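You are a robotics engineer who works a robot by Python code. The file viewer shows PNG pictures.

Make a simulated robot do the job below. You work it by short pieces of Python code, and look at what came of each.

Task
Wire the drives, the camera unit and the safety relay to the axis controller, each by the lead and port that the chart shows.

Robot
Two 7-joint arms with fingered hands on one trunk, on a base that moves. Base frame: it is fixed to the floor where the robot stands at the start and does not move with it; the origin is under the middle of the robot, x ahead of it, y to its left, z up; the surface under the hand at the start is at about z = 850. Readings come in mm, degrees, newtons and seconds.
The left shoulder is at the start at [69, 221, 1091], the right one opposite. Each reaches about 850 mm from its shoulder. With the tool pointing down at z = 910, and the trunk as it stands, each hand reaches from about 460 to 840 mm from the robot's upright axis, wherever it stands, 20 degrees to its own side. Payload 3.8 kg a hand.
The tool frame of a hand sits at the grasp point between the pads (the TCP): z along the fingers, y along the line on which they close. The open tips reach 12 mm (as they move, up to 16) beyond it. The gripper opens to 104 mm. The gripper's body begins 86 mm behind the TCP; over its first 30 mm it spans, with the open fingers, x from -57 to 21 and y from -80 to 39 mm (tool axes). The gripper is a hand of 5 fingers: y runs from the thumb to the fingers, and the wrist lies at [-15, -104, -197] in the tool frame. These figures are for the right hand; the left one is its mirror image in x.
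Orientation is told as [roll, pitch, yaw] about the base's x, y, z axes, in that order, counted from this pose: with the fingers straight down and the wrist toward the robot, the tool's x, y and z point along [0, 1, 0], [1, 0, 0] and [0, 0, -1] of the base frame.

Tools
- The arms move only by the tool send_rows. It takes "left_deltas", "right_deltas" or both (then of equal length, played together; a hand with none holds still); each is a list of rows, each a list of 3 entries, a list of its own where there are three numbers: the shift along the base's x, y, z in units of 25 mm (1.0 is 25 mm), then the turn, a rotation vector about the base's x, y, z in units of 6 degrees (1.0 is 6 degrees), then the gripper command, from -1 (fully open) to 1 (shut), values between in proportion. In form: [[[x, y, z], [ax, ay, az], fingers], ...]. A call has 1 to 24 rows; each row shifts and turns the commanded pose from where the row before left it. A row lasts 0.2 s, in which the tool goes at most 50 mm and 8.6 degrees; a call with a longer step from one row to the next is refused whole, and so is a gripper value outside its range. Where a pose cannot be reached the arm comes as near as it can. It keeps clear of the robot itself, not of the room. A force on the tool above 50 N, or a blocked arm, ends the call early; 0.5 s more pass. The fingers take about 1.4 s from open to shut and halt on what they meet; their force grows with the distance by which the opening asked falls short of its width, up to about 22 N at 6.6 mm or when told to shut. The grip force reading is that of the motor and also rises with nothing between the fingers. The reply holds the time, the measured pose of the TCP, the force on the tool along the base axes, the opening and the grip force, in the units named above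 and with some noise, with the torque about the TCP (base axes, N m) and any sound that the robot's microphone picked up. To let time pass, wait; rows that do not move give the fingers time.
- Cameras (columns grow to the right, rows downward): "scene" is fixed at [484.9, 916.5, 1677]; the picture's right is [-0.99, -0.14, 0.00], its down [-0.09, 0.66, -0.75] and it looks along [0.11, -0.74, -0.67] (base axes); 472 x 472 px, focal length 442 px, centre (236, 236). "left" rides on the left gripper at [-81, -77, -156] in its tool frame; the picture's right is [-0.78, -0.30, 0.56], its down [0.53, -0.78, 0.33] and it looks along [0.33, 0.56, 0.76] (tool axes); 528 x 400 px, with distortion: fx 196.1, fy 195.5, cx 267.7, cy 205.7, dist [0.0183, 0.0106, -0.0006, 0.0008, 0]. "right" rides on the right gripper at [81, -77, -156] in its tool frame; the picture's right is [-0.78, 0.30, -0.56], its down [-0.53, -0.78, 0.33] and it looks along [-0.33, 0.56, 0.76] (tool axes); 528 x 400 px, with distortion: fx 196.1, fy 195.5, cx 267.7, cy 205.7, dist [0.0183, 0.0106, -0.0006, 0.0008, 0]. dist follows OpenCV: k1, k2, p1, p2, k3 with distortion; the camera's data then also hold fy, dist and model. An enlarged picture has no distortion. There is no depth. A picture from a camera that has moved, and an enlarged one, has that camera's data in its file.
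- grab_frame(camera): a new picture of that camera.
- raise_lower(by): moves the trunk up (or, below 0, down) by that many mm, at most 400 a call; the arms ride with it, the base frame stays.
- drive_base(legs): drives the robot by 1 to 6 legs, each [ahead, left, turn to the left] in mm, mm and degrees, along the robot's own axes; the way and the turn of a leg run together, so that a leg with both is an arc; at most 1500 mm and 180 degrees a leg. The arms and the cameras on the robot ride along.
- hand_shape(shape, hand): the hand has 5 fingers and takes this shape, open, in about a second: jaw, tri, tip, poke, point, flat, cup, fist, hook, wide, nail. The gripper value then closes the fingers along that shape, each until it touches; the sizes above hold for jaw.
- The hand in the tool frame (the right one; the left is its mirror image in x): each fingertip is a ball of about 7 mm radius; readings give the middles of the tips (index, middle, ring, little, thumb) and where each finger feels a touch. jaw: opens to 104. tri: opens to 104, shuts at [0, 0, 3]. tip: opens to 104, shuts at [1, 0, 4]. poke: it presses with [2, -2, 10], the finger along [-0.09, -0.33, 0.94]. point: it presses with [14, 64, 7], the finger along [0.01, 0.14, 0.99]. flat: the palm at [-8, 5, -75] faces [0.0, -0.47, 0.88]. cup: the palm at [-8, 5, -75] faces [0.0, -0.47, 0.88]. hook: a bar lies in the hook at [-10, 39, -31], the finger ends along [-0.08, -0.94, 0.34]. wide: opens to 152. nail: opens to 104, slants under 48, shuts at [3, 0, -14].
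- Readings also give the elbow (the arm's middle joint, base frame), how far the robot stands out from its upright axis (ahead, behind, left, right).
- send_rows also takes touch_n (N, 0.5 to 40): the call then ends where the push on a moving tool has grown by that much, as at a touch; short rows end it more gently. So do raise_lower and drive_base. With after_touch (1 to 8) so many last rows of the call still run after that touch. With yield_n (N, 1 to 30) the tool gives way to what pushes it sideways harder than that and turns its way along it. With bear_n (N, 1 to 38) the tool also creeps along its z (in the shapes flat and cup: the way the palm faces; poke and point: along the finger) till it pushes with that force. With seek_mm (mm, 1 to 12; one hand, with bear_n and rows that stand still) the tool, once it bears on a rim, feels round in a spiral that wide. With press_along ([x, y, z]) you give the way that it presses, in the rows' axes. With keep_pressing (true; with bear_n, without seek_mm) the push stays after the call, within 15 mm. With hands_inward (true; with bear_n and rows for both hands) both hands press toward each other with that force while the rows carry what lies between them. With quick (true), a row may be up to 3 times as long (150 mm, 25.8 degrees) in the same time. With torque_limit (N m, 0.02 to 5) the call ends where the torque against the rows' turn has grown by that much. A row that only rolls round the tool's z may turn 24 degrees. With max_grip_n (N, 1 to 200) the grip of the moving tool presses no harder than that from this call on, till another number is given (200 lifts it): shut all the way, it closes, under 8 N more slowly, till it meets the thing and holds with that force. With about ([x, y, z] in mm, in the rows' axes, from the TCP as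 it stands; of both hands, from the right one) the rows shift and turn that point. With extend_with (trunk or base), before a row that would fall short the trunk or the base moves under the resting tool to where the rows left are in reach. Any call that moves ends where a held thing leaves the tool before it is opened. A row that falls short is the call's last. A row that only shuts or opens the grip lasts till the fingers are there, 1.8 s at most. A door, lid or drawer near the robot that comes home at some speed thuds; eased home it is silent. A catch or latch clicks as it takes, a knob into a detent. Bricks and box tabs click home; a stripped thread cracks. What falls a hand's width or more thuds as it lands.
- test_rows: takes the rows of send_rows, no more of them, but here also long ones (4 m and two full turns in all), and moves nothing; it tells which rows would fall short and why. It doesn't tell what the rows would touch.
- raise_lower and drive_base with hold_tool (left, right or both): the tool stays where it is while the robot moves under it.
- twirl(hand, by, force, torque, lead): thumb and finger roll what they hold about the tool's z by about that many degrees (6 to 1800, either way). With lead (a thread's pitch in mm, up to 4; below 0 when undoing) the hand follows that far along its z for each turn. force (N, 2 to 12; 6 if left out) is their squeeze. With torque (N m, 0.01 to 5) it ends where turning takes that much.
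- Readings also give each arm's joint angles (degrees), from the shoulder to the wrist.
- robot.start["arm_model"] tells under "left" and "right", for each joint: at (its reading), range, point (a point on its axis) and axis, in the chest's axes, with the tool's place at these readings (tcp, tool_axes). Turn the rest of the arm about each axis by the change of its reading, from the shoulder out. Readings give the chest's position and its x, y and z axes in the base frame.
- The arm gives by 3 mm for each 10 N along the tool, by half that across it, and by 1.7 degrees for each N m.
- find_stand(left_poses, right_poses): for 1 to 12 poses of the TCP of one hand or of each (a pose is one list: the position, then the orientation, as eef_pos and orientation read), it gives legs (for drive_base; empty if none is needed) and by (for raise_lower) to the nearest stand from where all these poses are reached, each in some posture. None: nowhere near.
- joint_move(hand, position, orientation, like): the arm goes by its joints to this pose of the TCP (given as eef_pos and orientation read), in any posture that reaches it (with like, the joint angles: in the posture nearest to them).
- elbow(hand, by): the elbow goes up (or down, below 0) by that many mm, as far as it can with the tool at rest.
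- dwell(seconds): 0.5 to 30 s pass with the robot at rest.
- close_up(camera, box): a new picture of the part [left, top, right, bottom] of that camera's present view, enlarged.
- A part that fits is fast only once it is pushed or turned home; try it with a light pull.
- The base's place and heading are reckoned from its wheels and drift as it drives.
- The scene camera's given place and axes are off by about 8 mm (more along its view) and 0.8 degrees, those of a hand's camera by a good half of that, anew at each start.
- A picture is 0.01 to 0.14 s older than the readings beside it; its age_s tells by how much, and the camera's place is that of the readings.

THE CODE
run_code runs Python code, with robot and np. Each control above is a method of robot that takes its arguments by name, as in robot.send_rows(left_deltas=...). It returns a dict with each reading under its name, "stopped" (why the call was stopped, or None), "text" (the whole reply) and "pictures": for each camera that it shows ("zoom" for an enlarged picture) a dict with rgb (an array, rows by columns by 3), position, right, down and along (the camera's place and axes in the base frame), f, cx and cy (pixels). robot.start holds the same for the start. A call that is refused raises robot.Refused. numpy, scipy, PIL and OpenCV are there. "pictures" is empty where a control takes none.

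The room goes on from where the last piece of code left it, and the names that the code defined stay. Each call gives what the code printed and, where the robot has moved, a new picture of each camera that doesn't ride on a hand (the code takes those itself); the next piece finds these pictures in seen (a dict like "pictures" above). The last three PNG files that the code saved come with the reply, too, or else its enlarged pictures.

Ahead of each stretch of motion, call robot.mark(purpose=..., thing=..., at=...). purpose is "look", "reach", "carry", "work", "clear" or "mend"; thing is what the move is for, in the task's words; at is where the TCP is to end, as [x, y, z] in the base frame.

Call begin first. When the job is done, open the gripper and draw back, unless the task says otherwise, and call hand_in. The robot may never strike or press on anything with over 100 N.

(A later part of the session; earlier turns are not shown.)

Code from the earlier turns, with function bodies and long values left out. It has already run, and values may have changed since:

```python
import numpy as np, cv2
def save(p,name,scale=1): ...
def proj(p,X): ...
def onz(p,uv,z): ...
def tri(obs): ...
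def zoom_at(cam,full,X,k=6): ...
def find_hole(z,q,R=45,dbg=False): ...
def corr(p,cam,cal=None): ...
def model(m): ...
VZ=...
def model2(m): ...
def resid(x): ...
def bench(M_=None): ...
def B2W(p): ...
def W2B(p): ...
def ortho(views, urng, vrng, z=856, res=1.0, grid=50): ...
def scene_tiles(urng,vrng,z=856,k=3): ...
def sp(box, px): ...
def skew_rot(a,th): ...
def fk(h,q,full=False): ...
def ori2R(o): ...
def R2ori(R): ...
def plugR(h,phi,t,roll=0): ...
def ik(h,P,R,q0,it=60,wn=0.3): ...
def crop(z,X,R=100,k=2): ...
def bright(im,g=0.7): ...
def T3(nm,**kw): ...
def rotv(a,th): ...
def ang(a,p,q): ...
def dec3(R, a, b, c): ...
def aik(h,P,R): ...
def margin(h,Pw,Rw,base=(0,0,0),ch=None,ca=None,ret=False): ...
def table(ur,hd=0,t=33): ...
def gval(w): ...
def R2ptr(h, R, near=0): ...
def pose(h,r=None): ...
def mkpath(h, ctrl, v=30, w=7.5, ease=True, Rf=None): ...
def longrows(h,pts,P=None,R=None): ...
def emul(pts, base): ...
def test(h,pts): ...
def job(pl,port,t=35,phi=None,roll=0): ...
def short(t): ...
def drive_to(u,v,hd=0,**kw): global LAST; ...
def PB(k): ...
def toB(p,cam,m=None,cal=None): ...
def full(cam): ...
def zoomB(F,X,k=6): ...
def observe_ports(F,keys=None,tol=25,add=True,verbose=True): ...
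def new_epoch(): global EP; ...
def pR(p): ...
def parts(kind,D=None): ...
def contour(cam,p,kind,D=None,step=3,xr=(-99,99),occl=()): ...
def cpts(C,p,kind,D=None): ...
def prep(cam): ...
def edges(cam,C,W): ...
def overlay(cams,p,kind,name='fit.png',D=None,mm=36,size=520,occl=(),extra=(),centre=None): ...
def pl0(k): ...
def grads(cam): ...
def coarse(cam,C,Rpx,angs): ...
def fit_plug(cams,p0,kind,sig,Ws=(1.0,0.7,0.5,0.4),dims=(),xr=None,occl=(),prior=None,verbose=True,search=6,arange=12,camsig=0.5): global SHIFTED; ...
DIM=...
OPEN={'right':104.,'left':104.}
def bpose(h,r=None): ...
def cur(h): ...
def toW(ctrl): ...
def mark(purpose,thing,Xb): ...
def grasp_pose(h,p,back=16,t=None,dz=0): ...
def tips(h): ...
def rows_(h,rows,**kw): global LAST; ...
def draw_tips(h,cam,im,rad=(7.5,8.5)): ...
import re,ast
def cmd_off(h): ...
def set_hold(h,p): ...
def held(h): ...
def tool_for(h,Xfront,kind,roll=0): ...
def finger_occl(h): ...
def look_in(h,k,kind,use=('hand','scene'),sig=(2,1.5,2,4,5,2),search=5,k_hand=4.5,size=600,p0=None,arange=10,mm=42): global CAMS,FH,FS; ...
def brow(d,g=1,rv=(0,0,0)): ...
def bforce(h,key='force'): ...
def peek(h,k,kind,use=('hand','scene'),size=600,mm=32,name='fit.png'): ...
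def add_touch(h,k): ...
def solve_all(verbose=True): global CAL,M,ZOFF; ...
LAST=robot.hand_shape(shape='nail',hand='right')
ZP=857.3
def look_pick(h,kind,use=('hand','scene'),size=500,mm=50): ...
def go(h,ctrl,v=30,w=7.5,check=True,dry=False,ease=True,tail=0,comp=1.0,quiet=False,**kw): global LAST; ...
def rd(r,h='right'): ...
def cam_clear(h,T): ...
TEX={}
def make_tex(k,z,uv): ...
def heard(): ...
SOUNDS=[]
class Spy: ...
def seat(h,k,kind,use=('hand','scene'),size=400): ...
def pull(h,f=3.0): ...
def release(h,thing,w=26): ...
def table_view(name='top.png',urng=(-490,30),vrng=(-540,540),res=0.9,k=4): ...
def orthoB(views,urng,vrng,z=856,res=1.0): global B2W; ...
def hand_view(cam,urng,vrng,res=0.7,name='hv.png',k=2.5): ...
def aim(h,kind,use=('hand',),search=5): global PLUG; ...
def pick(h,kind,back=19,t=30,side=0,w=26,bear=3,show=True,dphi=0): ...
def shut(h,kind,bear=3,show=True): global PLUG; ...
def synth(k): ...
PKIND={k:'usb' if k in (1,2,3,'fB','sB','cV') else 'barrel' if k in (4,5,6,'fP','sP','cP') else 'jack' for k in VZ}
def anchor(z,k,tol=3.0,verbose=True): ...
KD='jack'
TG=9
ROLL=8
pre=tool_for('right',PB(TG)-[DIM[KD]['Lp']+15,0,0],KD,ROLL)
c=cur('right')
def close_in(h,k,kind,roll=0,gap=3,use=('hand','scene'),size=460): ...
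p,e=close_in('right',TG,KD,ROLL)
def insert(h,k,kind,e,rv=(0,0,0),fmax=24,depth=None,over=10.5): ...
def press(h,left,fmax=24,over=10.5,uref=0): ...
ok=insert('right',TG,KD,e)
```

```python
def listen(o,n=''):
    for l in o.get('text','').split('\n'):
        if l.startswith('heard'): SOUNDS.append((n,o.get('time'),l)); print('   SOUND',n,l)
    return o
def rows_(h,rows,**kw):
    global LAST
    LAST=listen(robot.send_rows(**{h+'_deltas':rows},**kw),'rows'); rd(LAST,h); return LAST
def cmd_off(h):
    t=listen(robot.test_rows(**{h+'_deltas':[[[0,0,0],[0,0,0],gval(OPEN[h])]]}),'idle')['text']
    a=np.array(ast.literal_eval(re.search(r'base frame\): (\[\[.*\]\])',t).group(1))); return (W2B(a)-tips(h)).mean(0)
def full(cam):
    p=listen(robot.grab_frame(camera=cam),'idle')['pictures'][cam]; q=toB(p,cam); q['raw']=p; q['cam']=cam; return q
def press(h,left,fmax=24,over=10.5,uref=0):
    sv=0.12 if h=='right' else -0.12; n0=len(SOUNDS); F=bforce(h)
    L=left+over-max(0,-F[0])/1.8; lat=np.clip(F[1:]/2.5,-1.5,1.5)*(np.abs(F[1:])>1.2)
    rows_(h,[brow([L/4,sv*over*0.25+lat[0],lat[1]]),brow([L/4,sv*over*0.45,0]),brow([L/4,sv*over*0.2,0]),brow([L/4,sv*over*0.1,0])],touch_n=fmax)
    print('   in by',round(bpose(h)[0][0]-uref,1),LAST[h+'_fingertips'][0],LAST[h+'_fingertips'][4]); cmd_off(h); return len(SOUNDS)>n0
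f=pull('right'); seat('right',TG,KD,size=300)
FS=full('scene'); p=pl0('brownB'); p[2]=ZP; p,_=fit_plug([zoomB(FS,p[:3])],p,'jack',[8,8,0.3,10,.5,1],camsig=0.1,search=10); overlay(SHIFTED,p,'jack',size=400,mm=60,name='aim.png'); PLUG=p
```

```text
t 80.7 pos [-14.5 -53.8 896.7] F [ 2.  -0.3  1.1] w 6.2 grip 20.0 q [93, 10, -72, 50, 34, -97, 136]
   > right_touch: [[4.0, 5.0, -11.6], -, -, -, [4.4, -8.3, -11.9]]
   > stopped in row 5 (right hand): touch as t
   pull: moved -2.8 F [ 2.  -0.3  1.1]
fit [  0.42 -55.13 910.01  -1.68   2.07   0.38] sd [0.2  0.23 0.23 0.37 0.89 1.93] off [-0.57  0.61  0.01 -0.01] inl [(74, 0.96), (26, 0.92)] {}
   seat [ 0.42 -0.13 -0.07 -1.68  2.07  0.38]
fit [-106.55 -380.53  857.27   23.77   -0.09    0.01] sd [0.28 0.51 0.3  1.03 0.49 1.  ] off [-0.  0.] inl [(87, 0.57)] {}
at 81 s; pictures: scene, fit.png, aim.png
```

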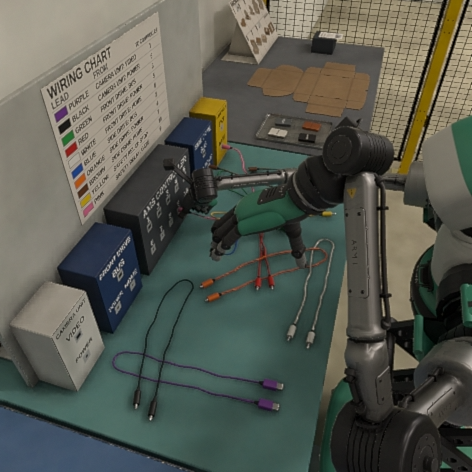

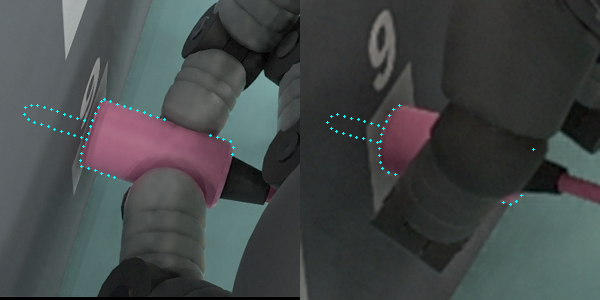

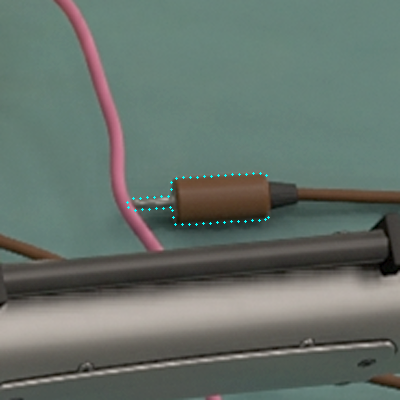

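```python
release('right','pink lead plug'); c=cur('right'); G=grasp_pose('right',PLUG,back=19,t=30); print(G)
mark('reach','second brown plug',G)
r=go('right',[c+[-15,0,45,0,0,0,0],[-120,-220,985,12,30,0,26],[G[0]-6,G[1],960,G[3],30,0,26],[G[0]-3,G[1],G[2]+55,G[3],30,0,26]],v=30)
FR=full('right'); save(FR['rgb'],'a.png',2)
for k in ('rS',):
    z=zoomB(FR,PB(k)); b=find_hole(z,proj(z,PB(k))[0],R=90); print(b); make_tex(k,z,b[1]+0.5)
aim('right','jack')
z=zoomB(full('scene'),PLUG[:3]+[-20,20,10],k=6); save(bright(z['rgb']),'b.png',1.5)
```

```text
t 81.7 pos [-13.2 -53.2 897.3] F [-0.  -1.   0.1] w 26.6 grip 0.1 q [93, 10, -72, 49, 34, -97, 136]
[-118.32 -386.48  843.77   23.77   30.      0.  ]
t 85.9 pos [-119.8 -386.5  898.7] F [ 0.1  1.  -0.6] w 27.1 grip 0.0 q [80, 76, -68, 92, 47, -62, 101]
   rows 16 err [ 1.48 -0.04 -0.07  0.02 -0.1   0.2 ]
(np.float64(5.49872219344192), array([263.04, 203.54]), np.float32(578.7934), np.float32(96.47557))
fit [-106.45 -380.6   857.13   23.35   -0.19    0.02] sd [0.16 0.16 0.39 0.4  0.47 0.5 ] off [-0.    0.01] inl [(91, 0.81)] {}
at 86 s; pictures: scene, a.png, aim.png, b.png
```

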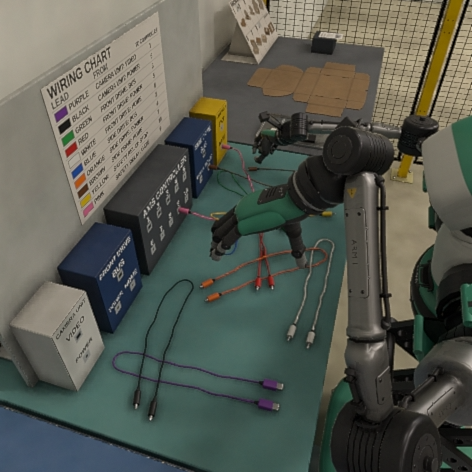

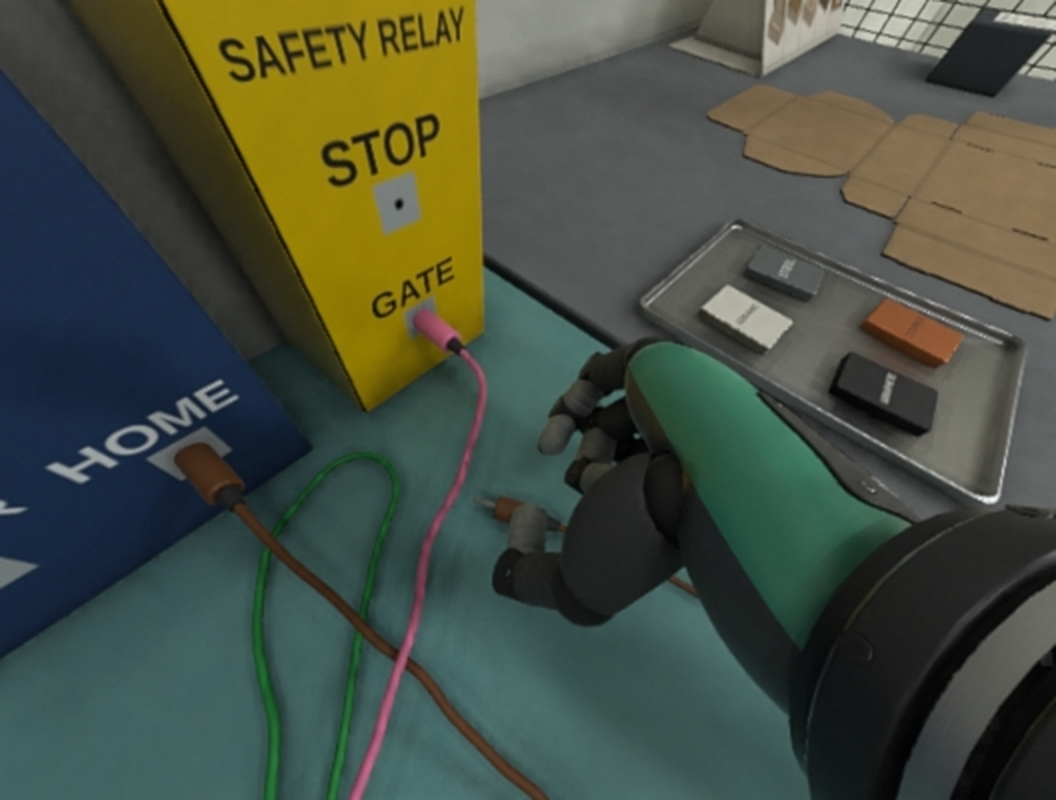

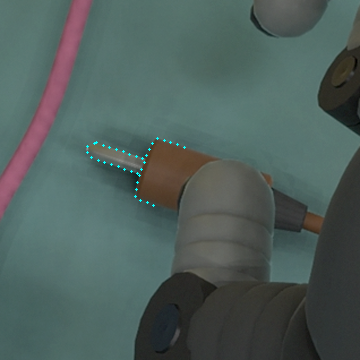

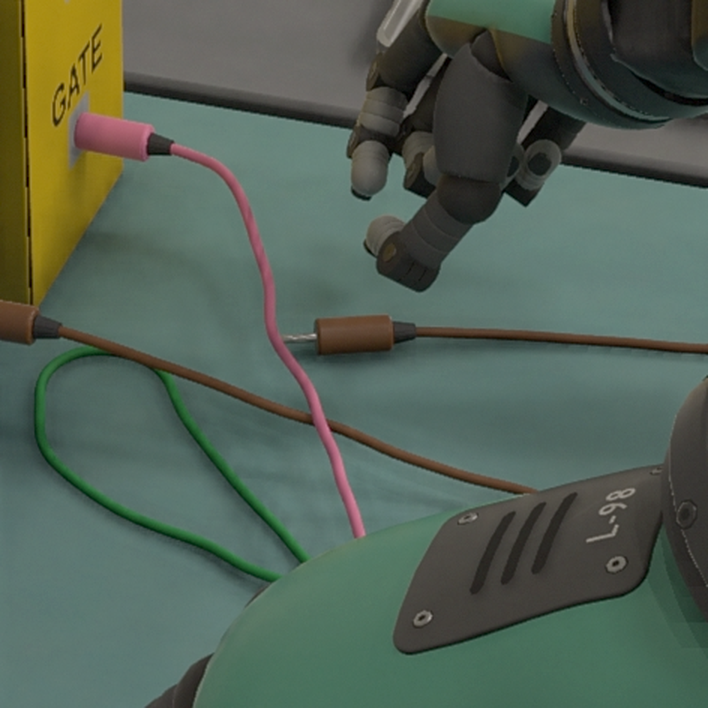

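```python
ok=pick('right','jack'); assert ok
KD='jack'; TG=7; ROLL=15
pre=tool_for('right',PB(TG)-[DIM[KD]['Lp']+15,0,0],KD,ROLL); pre[4]-=3; c=cur('right')
path=[c+[-3,0,60,0,0,0,0],[-120,-330,1010,20,30,0,0],[-115,-20,1010,10,30,10,0],pre+[-35,0,12,2,2,0,0],pre]
print(short(test('right',toW(path+[pre+[40,0,0,0,-2,0,0]]))))
mark('carry','brown lead to controller port 7',tool_for('right',PB(TG),KD,ROLL))
r=go('right',path,v=27,w=6,tail=1)
p=look_in('right',TG,KD,size=480,search=4,k_hand=5,mm=38)
```

```text
t 87.2 pos [-118.2 -384.9  853.1] F [0.2 0.2 0.2] w 27.1 grip 0.1 q [75, 74, -69, 90, 43, -57, 106]
   rows 5 err [ 0.08  1.54 -0.53 -0.16 -0.1  -0.3 ]
t 88.8 pos [-117.5 -385.5  845. ] F [-0.4 -0.1  1.4] w 26.8 grip 0.0 q [74, 74, -69, 90, 42, -57, 106]
   > right_touch: [-, [-12.2, 1.0, -24.7], -, -, [-2.3, -23.2, -6.8]]
   > stopped in row 5 (right hand): touch as t
   tips in plug frame [-16.6 -21.2   1.5 -17.8  20.5   1.3]
t 91.3 pos [-117.1 -386.4  843.4] F [0.3 0.2 1.9] w 8.7 grip 21.8 q [74, 74, -69, 90, 42, -56, 106]
   > right_mean force: [0.09, 0.06, 2.72]
   > right_touch: [[3.8, 6.0, -13.5], -, -, -, [4.0, -7.9, -12.8]]
   tips [3.9, 10.0, -13.9] [2.6, -12.9, -16.3]
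fit [-106.82 -378.31  857.2    25.31   -0.34    0.01] sd [0.15 0.15 0.3  0.31 0.58 0.5 ] off [ 0. -0.] inl [(132, 0.95)] {}
   tips in plug frame [-16.7 -12.7   0.1 -18.2  10.3   1.4]
in hand: front [17.86 -3.24 -5.67] axis [ 0.86 -0.04  0.5 ]
right hand would fall short: row 6 (row 6: the arm is stretched; short by 5.0 mm and 0.0 degrees; the last pose is in reach with the trunk moved by -50.0 mm; with extend_with the robot looks for a place from which the rows are in reach)
t 98.2 pos [-42.3  54.9 893.1] F [-0.5 -0.3  0. ] w 7.1 grip 10.3 q [92, 0, -70, 48, 36, -99, 144]
   > right_touch: [[2.9, 5.1, -13.7], -, -, -, [2.0, -8.0, -13.7]]
   rows 26 err [-0.67 -1.   -2.84 -0.11  0.22  0.11]
  anchor right [1.17 0.47] mm, score 0.79
  anchor scene [-0.36  0.35] mm, score 0.91
fit [-28.69  55.5  906.17   3.22   2.55  18.32] sd [0.11 0.13 0.25 0.18 0.52 1.87] off [-0.13  0.08  0.12 -0.07] inl [(132, 0.63), (58, 0.74)] {}
tip-hole [-14.82   1.28  -3.29] yaw,pitch,roll [ 3.22  2.55 18.32]
in hand: front [17.64 -4.5  -4.87] axis [ 0.9  -0.1   0.43]
at 98 s; pictures: scene, held.png, fit.png
```

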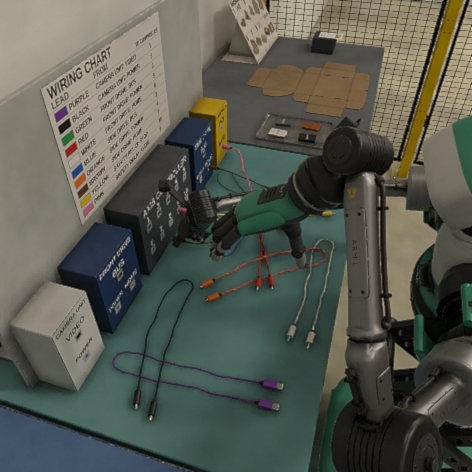

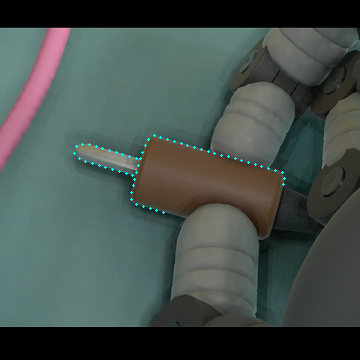

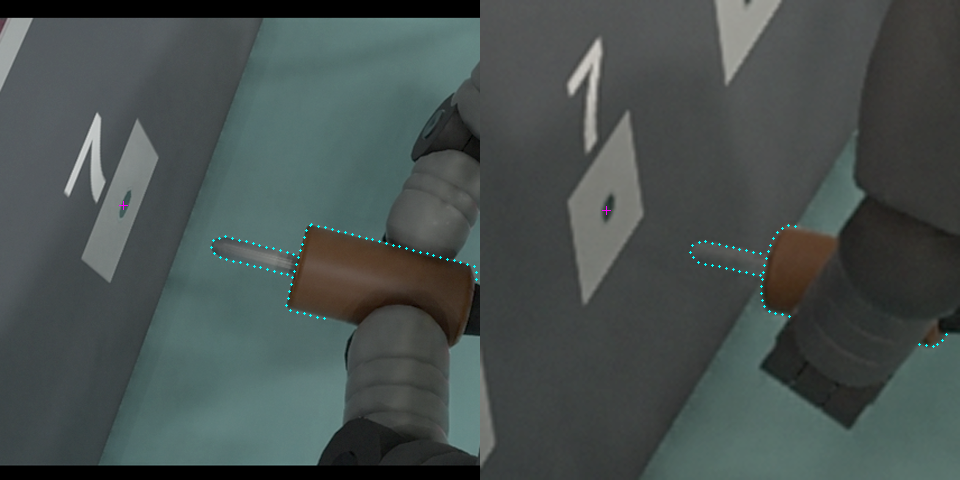

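```python
for ROLL in (24,30,36,42):
    t=short(test('right',toW([tool_for('right',PB(TG)-[17,0,0],KD,ROLL),tool_for('right',PB(TG)+[15,0,0],KD,ROLL)]))); print(ROLL,t)
    if 'every' in t: break
p,e=close_in('right',TG,KD,ROLL)
```

```text
24 right hand would fall short: row 2 (row 2: the arm is stretched; short by 9.0 mm and 0.0 degrees; the last pose is in reach with the trunk moved by -50.0 mm; with extend_with the robot looks for a place from which the rows are in reach)
30 every row is in reach
camera clear 32.7 every row is in reach
t 100.1 pos [-31.4  58.9 896.3] F [ 0.   0.  -0.1] w 7.1 grip 10.2 q [91, 2, -61, 45, 42, -95, 144]
   > right_touch: [[2.2, 4.9, -13.4], -, -, -, [1.8, -7.4, -12.9]]
   rows 8 err [-0.33  0.56 -1.79  0.19 -0.08 -0.11]
  anchor right [-1.03  1.45] mm, score 0.79
  anchor scene [-0.37  0.32] mm, score 0.86
fit [-17.9   54.62 907.89   0.41  -0.72  31.82] sd [0.1  0.1  0.25 0.17 0.49 1.97] off [-0.04  0.03  0.04 -0.04] inl [(132, 0.52), (56, 0.45)] {}
tip-hole [-4.   -0.29 -2.36] yaw,pitch,roll [ 0.41 -0.72 31.82]
in hand: front [17.19 -3.36 -5.27] axis [ 0.89 -0.1   0.44]
at 100 s; pictures: scene, fit.png
```

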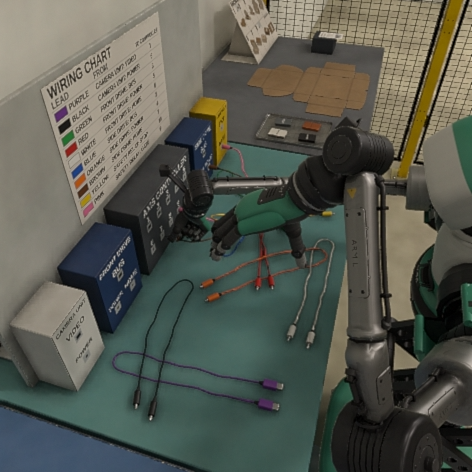

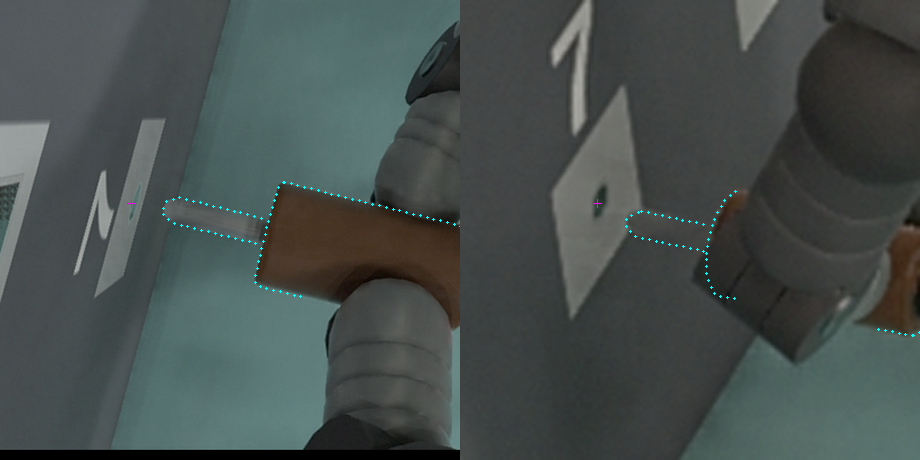

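```python
mark('work','brown lead into controller port 7',tool_for('right',PB(TG),KD,ROLL))
ok=insert('right',TG,KD,e); print(ok)
if ok: pull('right')
seat('right',TG,KD)
```

```text
t 101.8 pos [-22.3  60.  900.3] F [-4.7  0.8  0. ] w 7.0 grip 20.9 q [93, -1, -61, 38, 42, -93, 141]
   > right_touch: [[3.6, 5.2, -11.6], -, -, -, [4.4, -9.0, -11.9]]
   in by 5.1
   SOUND rows heard: snap
t 103.1 pos [ -6.2  59.7 900.7] F [-20.6  -1.8  -1.6] w 6.9 grip 22.2 q [101, -13, -63, 10, 46, -83, 132]
   > right_touch: [[2.2, 5.6, -11.2], -, -, -, [1.8, -7.4, -11.2]]
   > heard: snap
   in by 21.1 [2.9, 10.2, -12.0] [-1.6, -12.2, -15.6]
True
t 104.2 pos [ -6.2  59.5 900.6] F [-12.6   0.3  -0.5] w 6.2 grip 22.4 q [99, -9, -66, 19, 48, -85, 136]
   > right_touch: [[2.8, 5.1, -11.9], -, -, -, [2.2, -6.7, -10.8]]
   > stopped in row 2 (right hand): touch as t
   pull: moved 0.0 F [-12.6   0.3  -0.5]
fit [  0.58  55.02 910.13  -0.07  -1.78  -0.04] sd [0.32 0.27 0.29 0.48 1.13 2.  ] off [-0.45  0.86  0.   -0.01] inl [(70, 0.29), (26, 0.81)] {}
   seat [ 0.58  0.02  0.05 -0.07 -1.78 -0.04]
at 104 s; pictures: scene, fit.png
```

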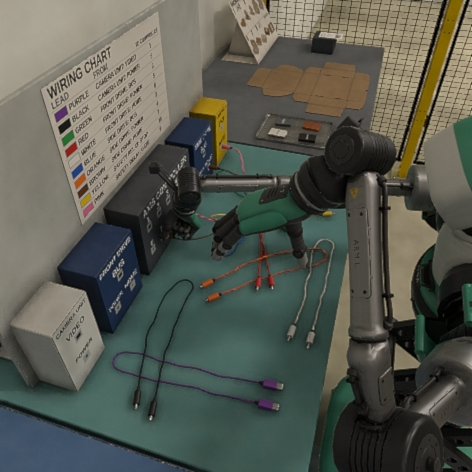

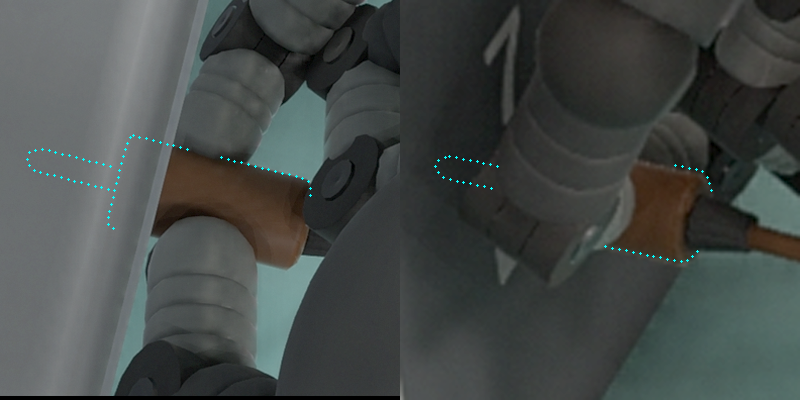

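```python
def pull(h,extra=2.0):
    F=max(0,-bforce(h)[0]); L=F/1.9+extra; n=int(np.ceil(L/3.5)); u0=bpose(h)[0][0]; sv=-0.1 if h=='right' else 0.1; n0=len(SOUNDS)
    rows_(h,[brow([-L/n,sv*L/n,0])]*n+[brow([0,0,0])]); print('   pull: moved',round(bpose(h)[0][0]-u0,1),'F',bforce(h).round(1)); return bforce(h)[0]
f=pull('right'); seat('right',TG,KD,size=300)
save(full('left')['rgb'],'a.png',2)
```

```text
t 105.1 pos [ -8.8  59.2 899. ] F [9.1 2.9 1. ] w 4.8 grip 22.3 q [97, -3, -66, 31, 48, -89, 140]
   > right_touch: [[3.4, 4.5, -11.2], -, -, -, [4.1, -9.4, -11.7]]
   pull: moved -2.6 F [9.1 2.9 1. ]
fit [ -0.02  54.94 910.1   -0.73  -1.41  -0.31] sd [0.33 0.26 0.27 0.2  0.86 1.99] off [-0.11  1.29  0.   -0.03] inl [(68, 0.78), (21, 0.76)] {}
   seat [-0.02 -0.06  0.02 -0.73 -1.41 -0.31]
at 105 s; pictures: scene, fit.png, a.png
```

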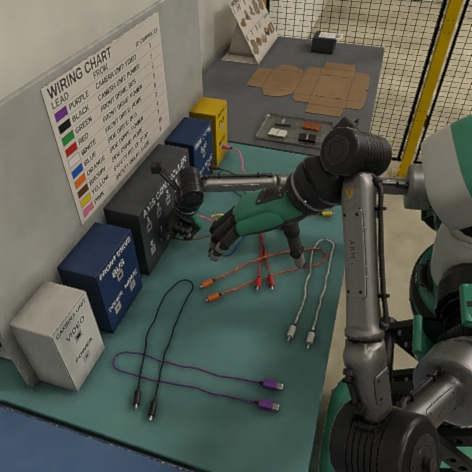

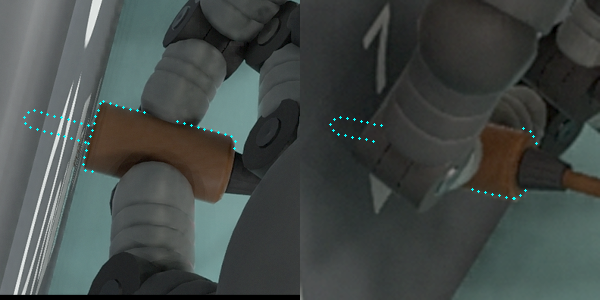

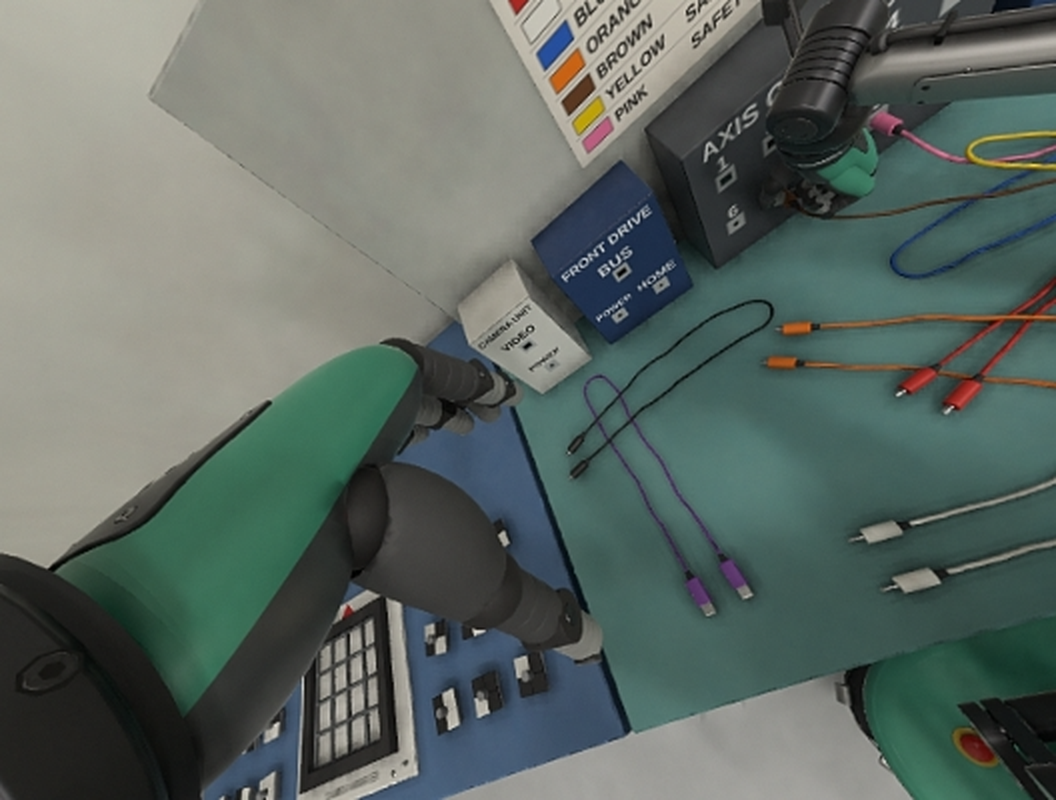

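```python
def pull(h,extra=1.8):
    F=max(0,-bforce(h)[0]); L=max(0,cmd_off(h)[0])+0.22*F+extra; n=int(np.ceil(L/3.5)); u0=bpose(h)[0][0]; sv=-0.1 if h=='right' else 0.1
    rows_(h,[brow([-L/n,sv*L/n,0])]*n+[brow([0,0,0])]); print('   pull: L',round(L,1),'moved',round(bpose(h)[0][0]-u0,1),'F',bforce(h).round(1)); return bforce(h)[0]
def find(kind,u,v,phi,cams=('scene',),search=12,arange=16,name='aim.png',size=300,mm=50):
    a=np.radians(phi); p=np.array([u+14*np.cos(a),v+14*np.sin(a),ZP-(0.5 if kind=='usb' else 0),phi,0,0])
    p,_=fit_plug([zoomB(full(c),p[:3],k=6 if c=='scene' else 5) for c in cams],p,kind,[10,10,0.4,20,.5,.5],camsig=[0.2]+[1]*(len(cams)-1),search=search,arange=arange); overlay(SHIFTED,p,kind,size=size,mm=mm,name=name); return p
PLUG=find('barrel',-178,168,42,('scene','left'))
release('right','brown lead plug'); c=cur('right'); G=grasp_pose('right',PLUG,back=19,t=30); print(G)
mark('reach','orange lead plug',G)
r=go('right',[c+[-15,3,45,0,0,-8,0],[G[0]+15,G[1]-20,945,G[3]-8,30,3,25],[G[0],G[1],G[2]+42,G[3],30,0,25]],v=25,w=6)
aim('right','barrel'); save(full('right')['rgb'],'a.png',2)
```

```text
fit [-169.28  180.88  857.16   47.06    0.17    0.04] sd [0.26 0.38 0.38 0.39 0.47 0.5 ] off [ 0.06 -0.01 -0.82 -0.25] inl [(108, 0.89), (105, 0.85)] {}
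t 106.4 pos [ -8.2  58.3 901.3] F [ 0.2  0.7 -0.1] w 26.8 grip 0.0 q [99, -5, -72, 27, 54, -87, 139]
[-177.74  170.76  843.66   47.06   30.      0.  ]
t 109.4 pos [-179.1  172.   884.2] F [-0.9  0.6  0.8] w 25.2 grip 0.2 q [101, 14, -96, 98, 42, -88, 140]
   rows 13 err [-1.32  1.28 -1.46  0.42 -0.4   0.3 ]
fit [-168.52  181.26  857.12   47.12    0.14    0.04] sd [0.18 0.13 0.37 0.24 0.45 0.5 ] off [-0.  0.] inl [(115, 0.87)] {}
at 109 s; pictures: scene, aim.png, a.png
```

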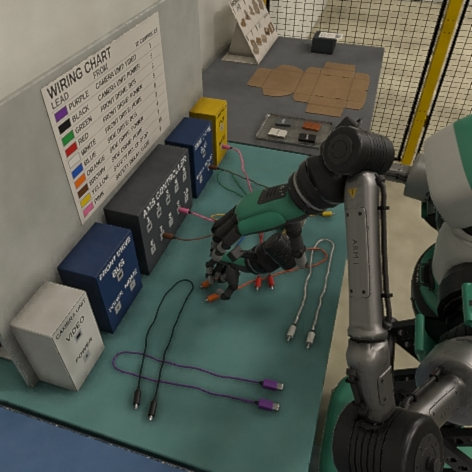

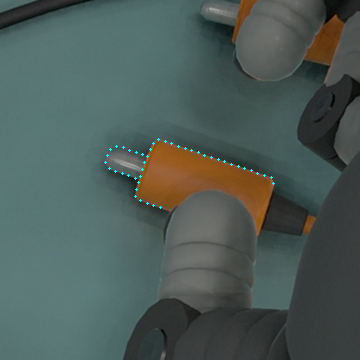

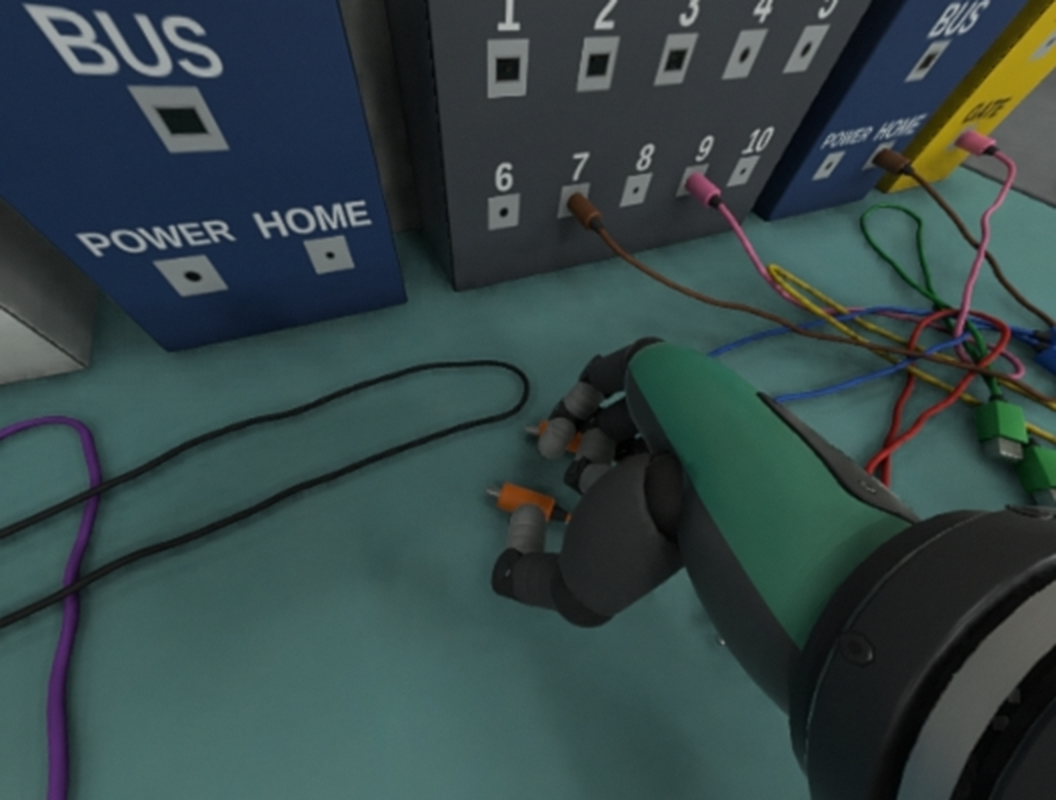

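```python
KD='barrel'; TG='sP'; ROLL=8
ok=pick('right',KD,side=2.0,w=25); assert ok
pre=tool_for('right',PB(TG)-[DIM[KD]['Lp']+15,0,0],KD,ROLL); pre[4]-=3; c=cur('right')
path=[c+[0,0,55,0,0,0,0],[-165,60,935,35,30,0,0],[-125,-170,945,10,30,5,0],pre+[-35,0,18,2,2,0,0],pre]
print(short(test('right',toW(path+[pre+[36,0,0,0,-2,0,0]]))))
mark('carry','orange lead to side drive POWER',tool_for('right',PB(TG),KD,ROLL))
r=go('right',path,v=24,w=6,tail=1)
p=look_in('right',TG,KD,size=480,search=4,k_hand=5,mm=38)
```

```text
t 110.6 pos [-177.6  172.2  852.7] F [-0.3  1.6  0.2] w 25.2 grip 0.1 q [99, 14, -99, 97, 40, -86, 143]
   rows 4 err [ 0.87 -0.3  -0.93 -0.13  0.1   0.1 ]
t 112.2 pos [-178.9  172.7  845.6] F [-0.1 -0.9  2.1] w 25.2 grip 0.0 q [98, 13, -99, 97, 39, -86, 143]
   > right_touch: [[-2.5, 21.4, -8.1], [-11.6, 3.1, -24.0], -, -, -]
   > stopped in row 5 (right hand): touch as t
   tips in plug frame [-18.6 -18.2   2.  -18.2  23.1   3.1]
t 114.7 pos [-178.6  172.1  844.8] F [1.5 0.7 3. ] w 8.5 grip 22.0 q [98, 13, -99, 97, 38, -86, 143]
   > right_mean force: [1.73, -0.21, 3.28]
   > right_touch: [[3.0, 7.2, -14.0], -, -, -, [3.0, -7.1, -16.6]]
   tips [2.7, 9.8, -13.9] [3.5, -11.8, -15.7]
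fit [-171.42  182.67  857.33   48.42    1.6     0.05] sd [0.18 0.15 0.33 0.43 0.8  0.5 ] off [-0.   -0.01] inl [(115, 0.75)] {}
   tips in plug frame [-17.5 -11.3   1.3 -17.1  10.3   3.3]
in hand: front [17.18 -1.97 -4.5 ] axis [ 0.88 -0.03  0.48]
every row is in reach
t 120.0 pos [ -35.3 -226.4  887.3] F [-0.1  0.5  0.2] w 8.4 grip 10.3 q [101, 38, -91, 66, 52, -85, 132]
   > right_touch: [[3.7, 5.9, -13.1], -, -, -, [3.1, -8.3, -15.0]]
   rows 24 err [ 1.55 -1.49 -0.5   0.04  0.1  -0.38]
  anchor right [-0.55  1.  ] mm, score 0.87
  anchor scene [-0.38  0.32] mm, score 0.87
fit [ -23.85 -227.99  903.42   -2.26    5.83    7.6 ] sd [0.11 0.17 0.31 0.32 0.82 1.99] off [-0.01  0.05  0.02 -0.06] inl [(104, 0.74), (41, 0.83)] {}
tip-hole [-15.    -3.34   4.24] yaw,pitch,roll [-2.26  5.83  7.6 ]
in hand: front [17.34 -0.86 -9.61] axis [0.94 0.   0.34]
at 120 s; pictures: scene, held.png, fit.png
```

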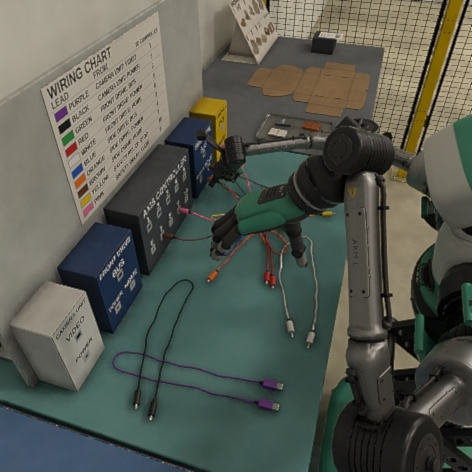

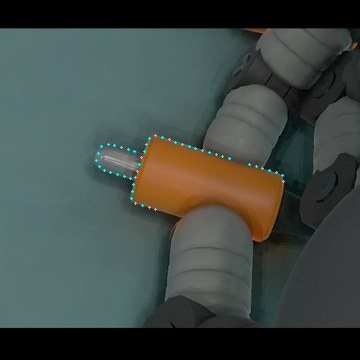

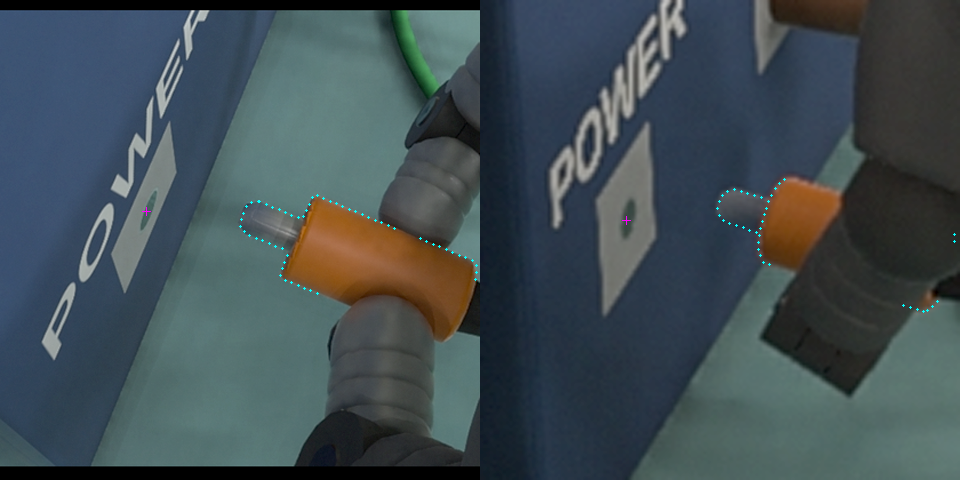

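```python
ROLL=12
p,e=close_in('right',TG,KD,ROLL,gap=4)
```

```text
camera clear 19.4 every row is in reach
t 121.4 pos [ -25.6 -223.7  883.9] F [-0.5 -0.4  0.4] w 8.5 grip 9.6 q [100, 32, -88, 54, 58, -84, 121]
   > right_touch: [[2.8, 5.5, -13.3], -, -, -, [3.1, -7.5, -15.3]]
   rows 5 err [ 0.37 -0.97 -1.45 -0.18 -0.32 -0.01]
  anchor right [-1.86  0.21] mm, score 0.63
  anchor scene [-0.4  0.3] mm, score 0.76
fit [ -12.08 -225.18  898.33   -0.85    0.42   11.6 ] sd [0.1  0.15 0.29 0.26 0.71 1.96] off [-0.04  0.04  0.03 -0.05] inl [(108, 0.68), (41, 0.88)] {}
tip-hole [-3.18 -0.31 -1.69] yaw,pitch,roll [-0.85  0.42 11.6 ]
in hand: front [17.57 -1.62 -9.11] axis [0.95 0.01 0.32]
at 122 s; pictures: scene, fit.png
```

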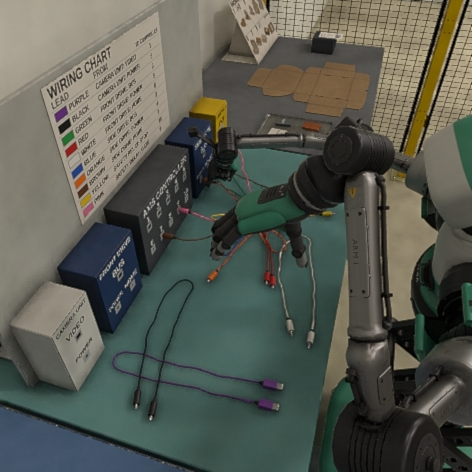

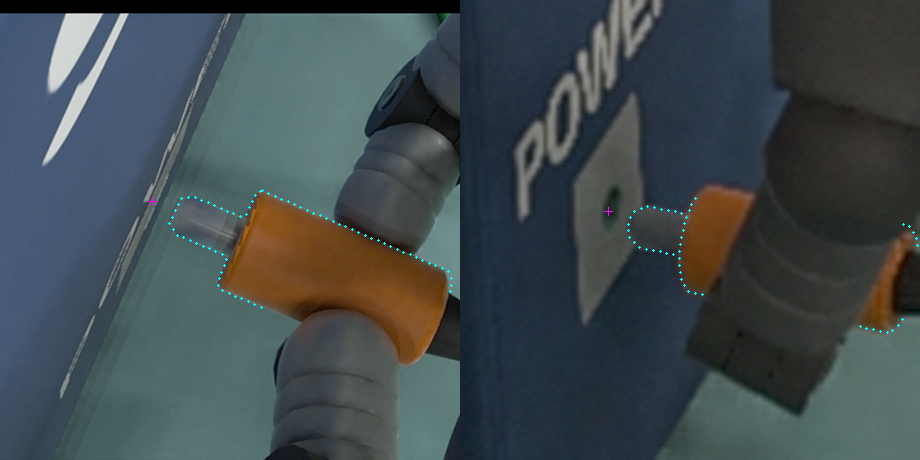

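```python
mark('work','orange lead into side drive POWER',tool_for('right',PB(TG),KD,ROLL))
ok=insert('right',TG,KD,e,depth=4.5,over=10); print(ok)
if ok: pull('right')
seat('right',TG,KD)
```

```text
t 123.0 pos [ -20.1 -222.1  885.3] F [-4.2 -1.2 -0.6] w 9.1 grip 20.7 q [101, 30, -88, 50, 58, -84, 120]
   > right_touch: [[4.5, 5.1, -13.3], -, -, -, [2.2, -8.2, -15.8]]
   in by 2.3
   SOUND rows heard: snap
t 124.4 pos [  -7.8 -223.8  884. ] F [-12.7  -0.2  -2. ] w 7.8 grip 21.8 q [100, 26, -88, 42, 58, -82, 116]
   > right_touch: [[4.9, 5.9, -14.4], -, -, -, [1.9, -7.1, -16.1]]
   > heard: snap
   in by 14.7 [3.5, 9.8, -15.2] [0.0, -10.4, -17.3]
True
t 125.6 pos [ -10.9 -221.9  884.6] F [ 4.7 -0.3 -0.9] w 7.0 grip 22.1 q [100, 28, -88, 46, 58, -83, 118]
   > right_touch: [[4.3, 5.8, -14.6], -, -, -, [4.0, -6.7, -16.2]]
   pull: L 8.4 moved -3.2 F [ 4.7 -0.3 -0.9]
fit [   0.56 -225.01  900.09    0.08   -0.31    0.04] sd [0.41 0.29 0.29 2.39 1.89 2.  ] off [ 0. -0.  0. -0.] inl [(50, 0.0), (22, 0.95)] {}
   seat [ 0.56 -0.01  0.    0.08 -0.31  0.04]
at 126 s; pictures: scene, fit.png
```

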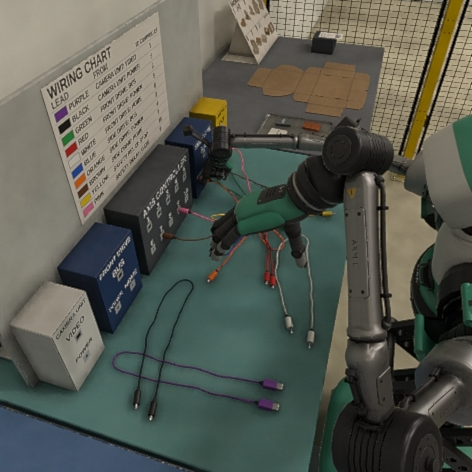

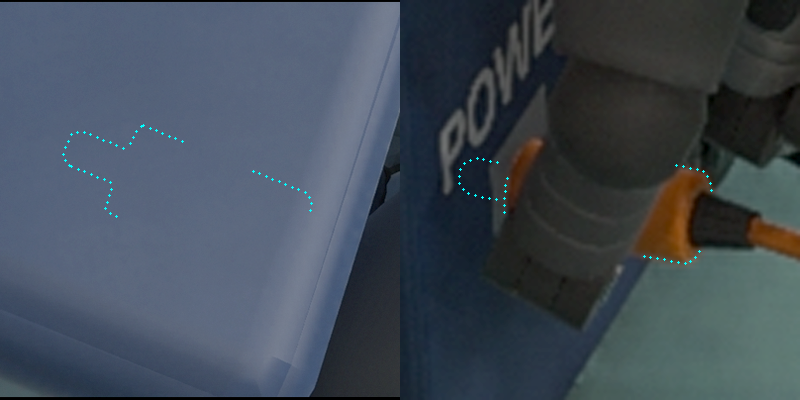

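```python
release('right','orange lead plug'); c=cur('right')
mark('reach','yellow lead plug',[-367,-263,845])
r=go('right',[c+[-18,0,50,0,0,-4,0],[-190,-235,1020,50,28,0,26],[-290,-240,1010,125,28,0,26]],v=32,w=7.8)
save(full('right')['rgb'],'a.png',2)
hand_view('right',(-480,0),(-440,160),res=0.6)
table_view(vrng=(-440,260),res=0.7)
```

```text
t 126.7 pos [  -9.9 -223.1  887.8] F [ 0.5 -0.9  0.8] w 26.3 grip 0.0 q [100, 28, -87, 45, 58, -83, 117]
t 130.9 pos [-290.3 -241.2 1011.3] F [-0.   0.6 -0.8] w 25.9 grip 0.2 q [101, 85, -75, 94, 129, -79, -16]
   rows 19 err [-0.33 -1.19  1.3   0.19  0.    0.1 ]
at 131 s; pictures: scene, a.png, hv.png, top.png
```

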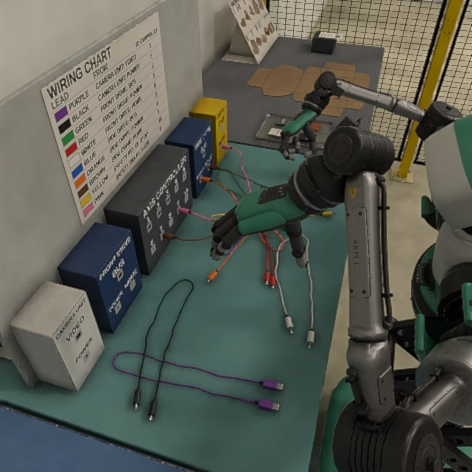

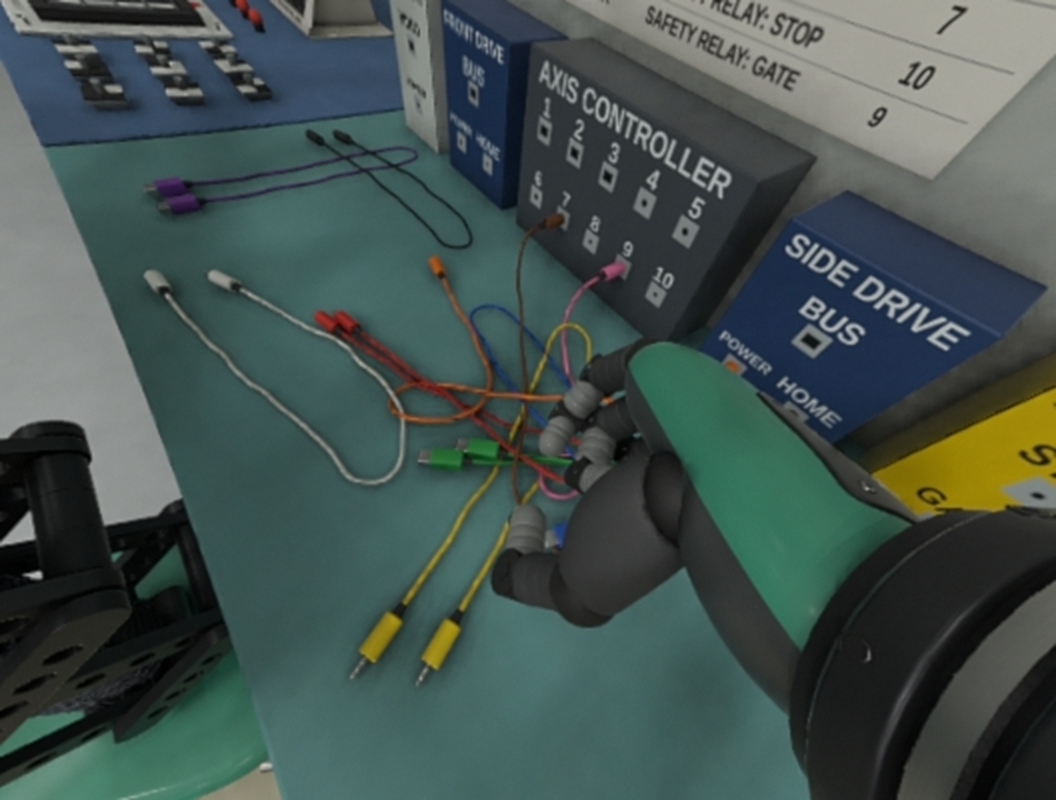

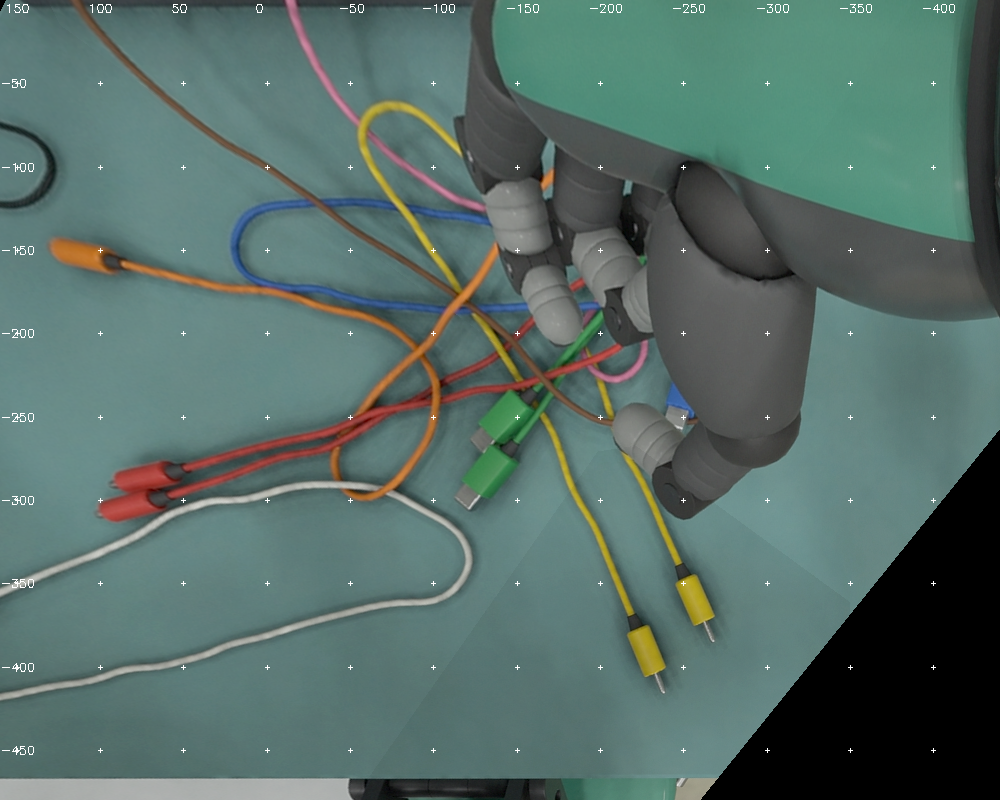

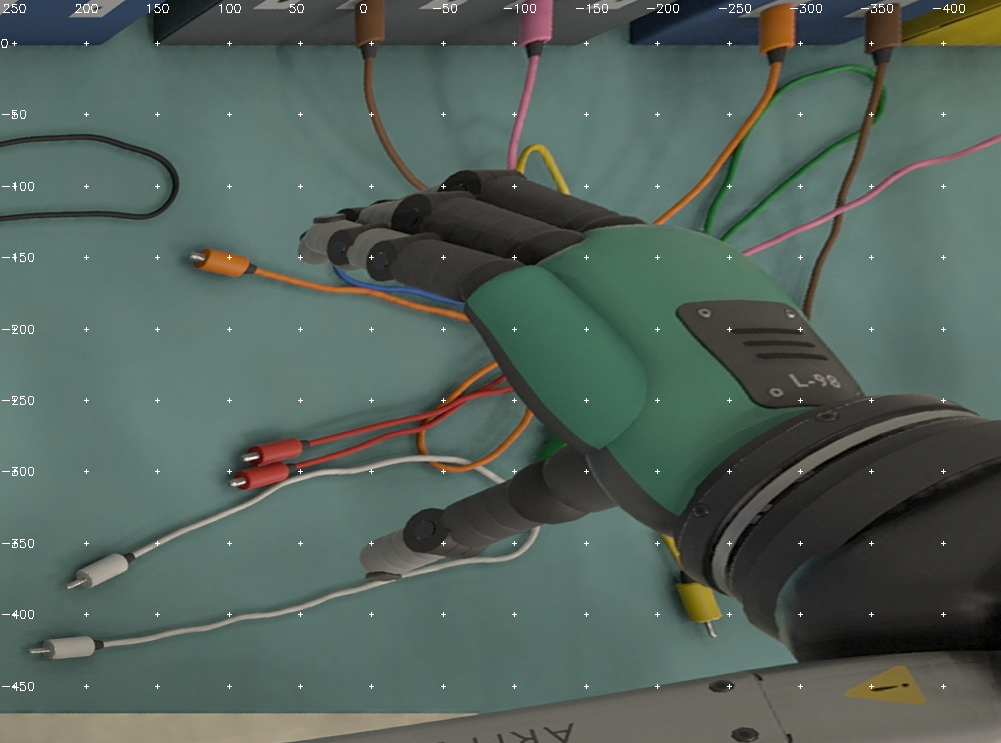

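```python
KD='jack'; PLUG=find(KD,-361,-257,203,('right',),search=6)
G=grasp_pose('right',PLUG,back=21,t=30); print(G)
r=go('right',[[G[0]+20,G[1]+5,960,G[3]-25,30,0,24],[G[0],G[1],G[2]+42,G[3],30,0,23]],v=25,w=7.8)
aim('right',KD); save(full('right')['rgb'],'a.png',1.5)
```

```text
fit [-372.32 -262.47  857.26  204.04   -0.12   -0.  ] sd [0.19 0.19 0.37 0.13 0.46 0.5 ] off [-0.    0.01] inl [(193, 0.8)] {}
[-358.75 -255.65  843.76  204.04   30.      0.  ]
t 133.8 pos [-359.7 -255.7  885.2] F [ 0.1  0.1 -0.4] w 24.3 grip 0.0 q [94, 65, -86, 82, 124, -115, -80]
   rows 12 err [-0.92 -0.04 -0.56 -0.25 -0.2   0.1 ]
fit [-369.57 -261.78  857.09  204.13   -0.32   -0.01] sd [0.15 0.16 0.36 0.26 0.47 0.5 ] off [0.   0.01] inl [(97, 0.65)] {}
at 134 s; pictures: scene, aim.png, a.png
```

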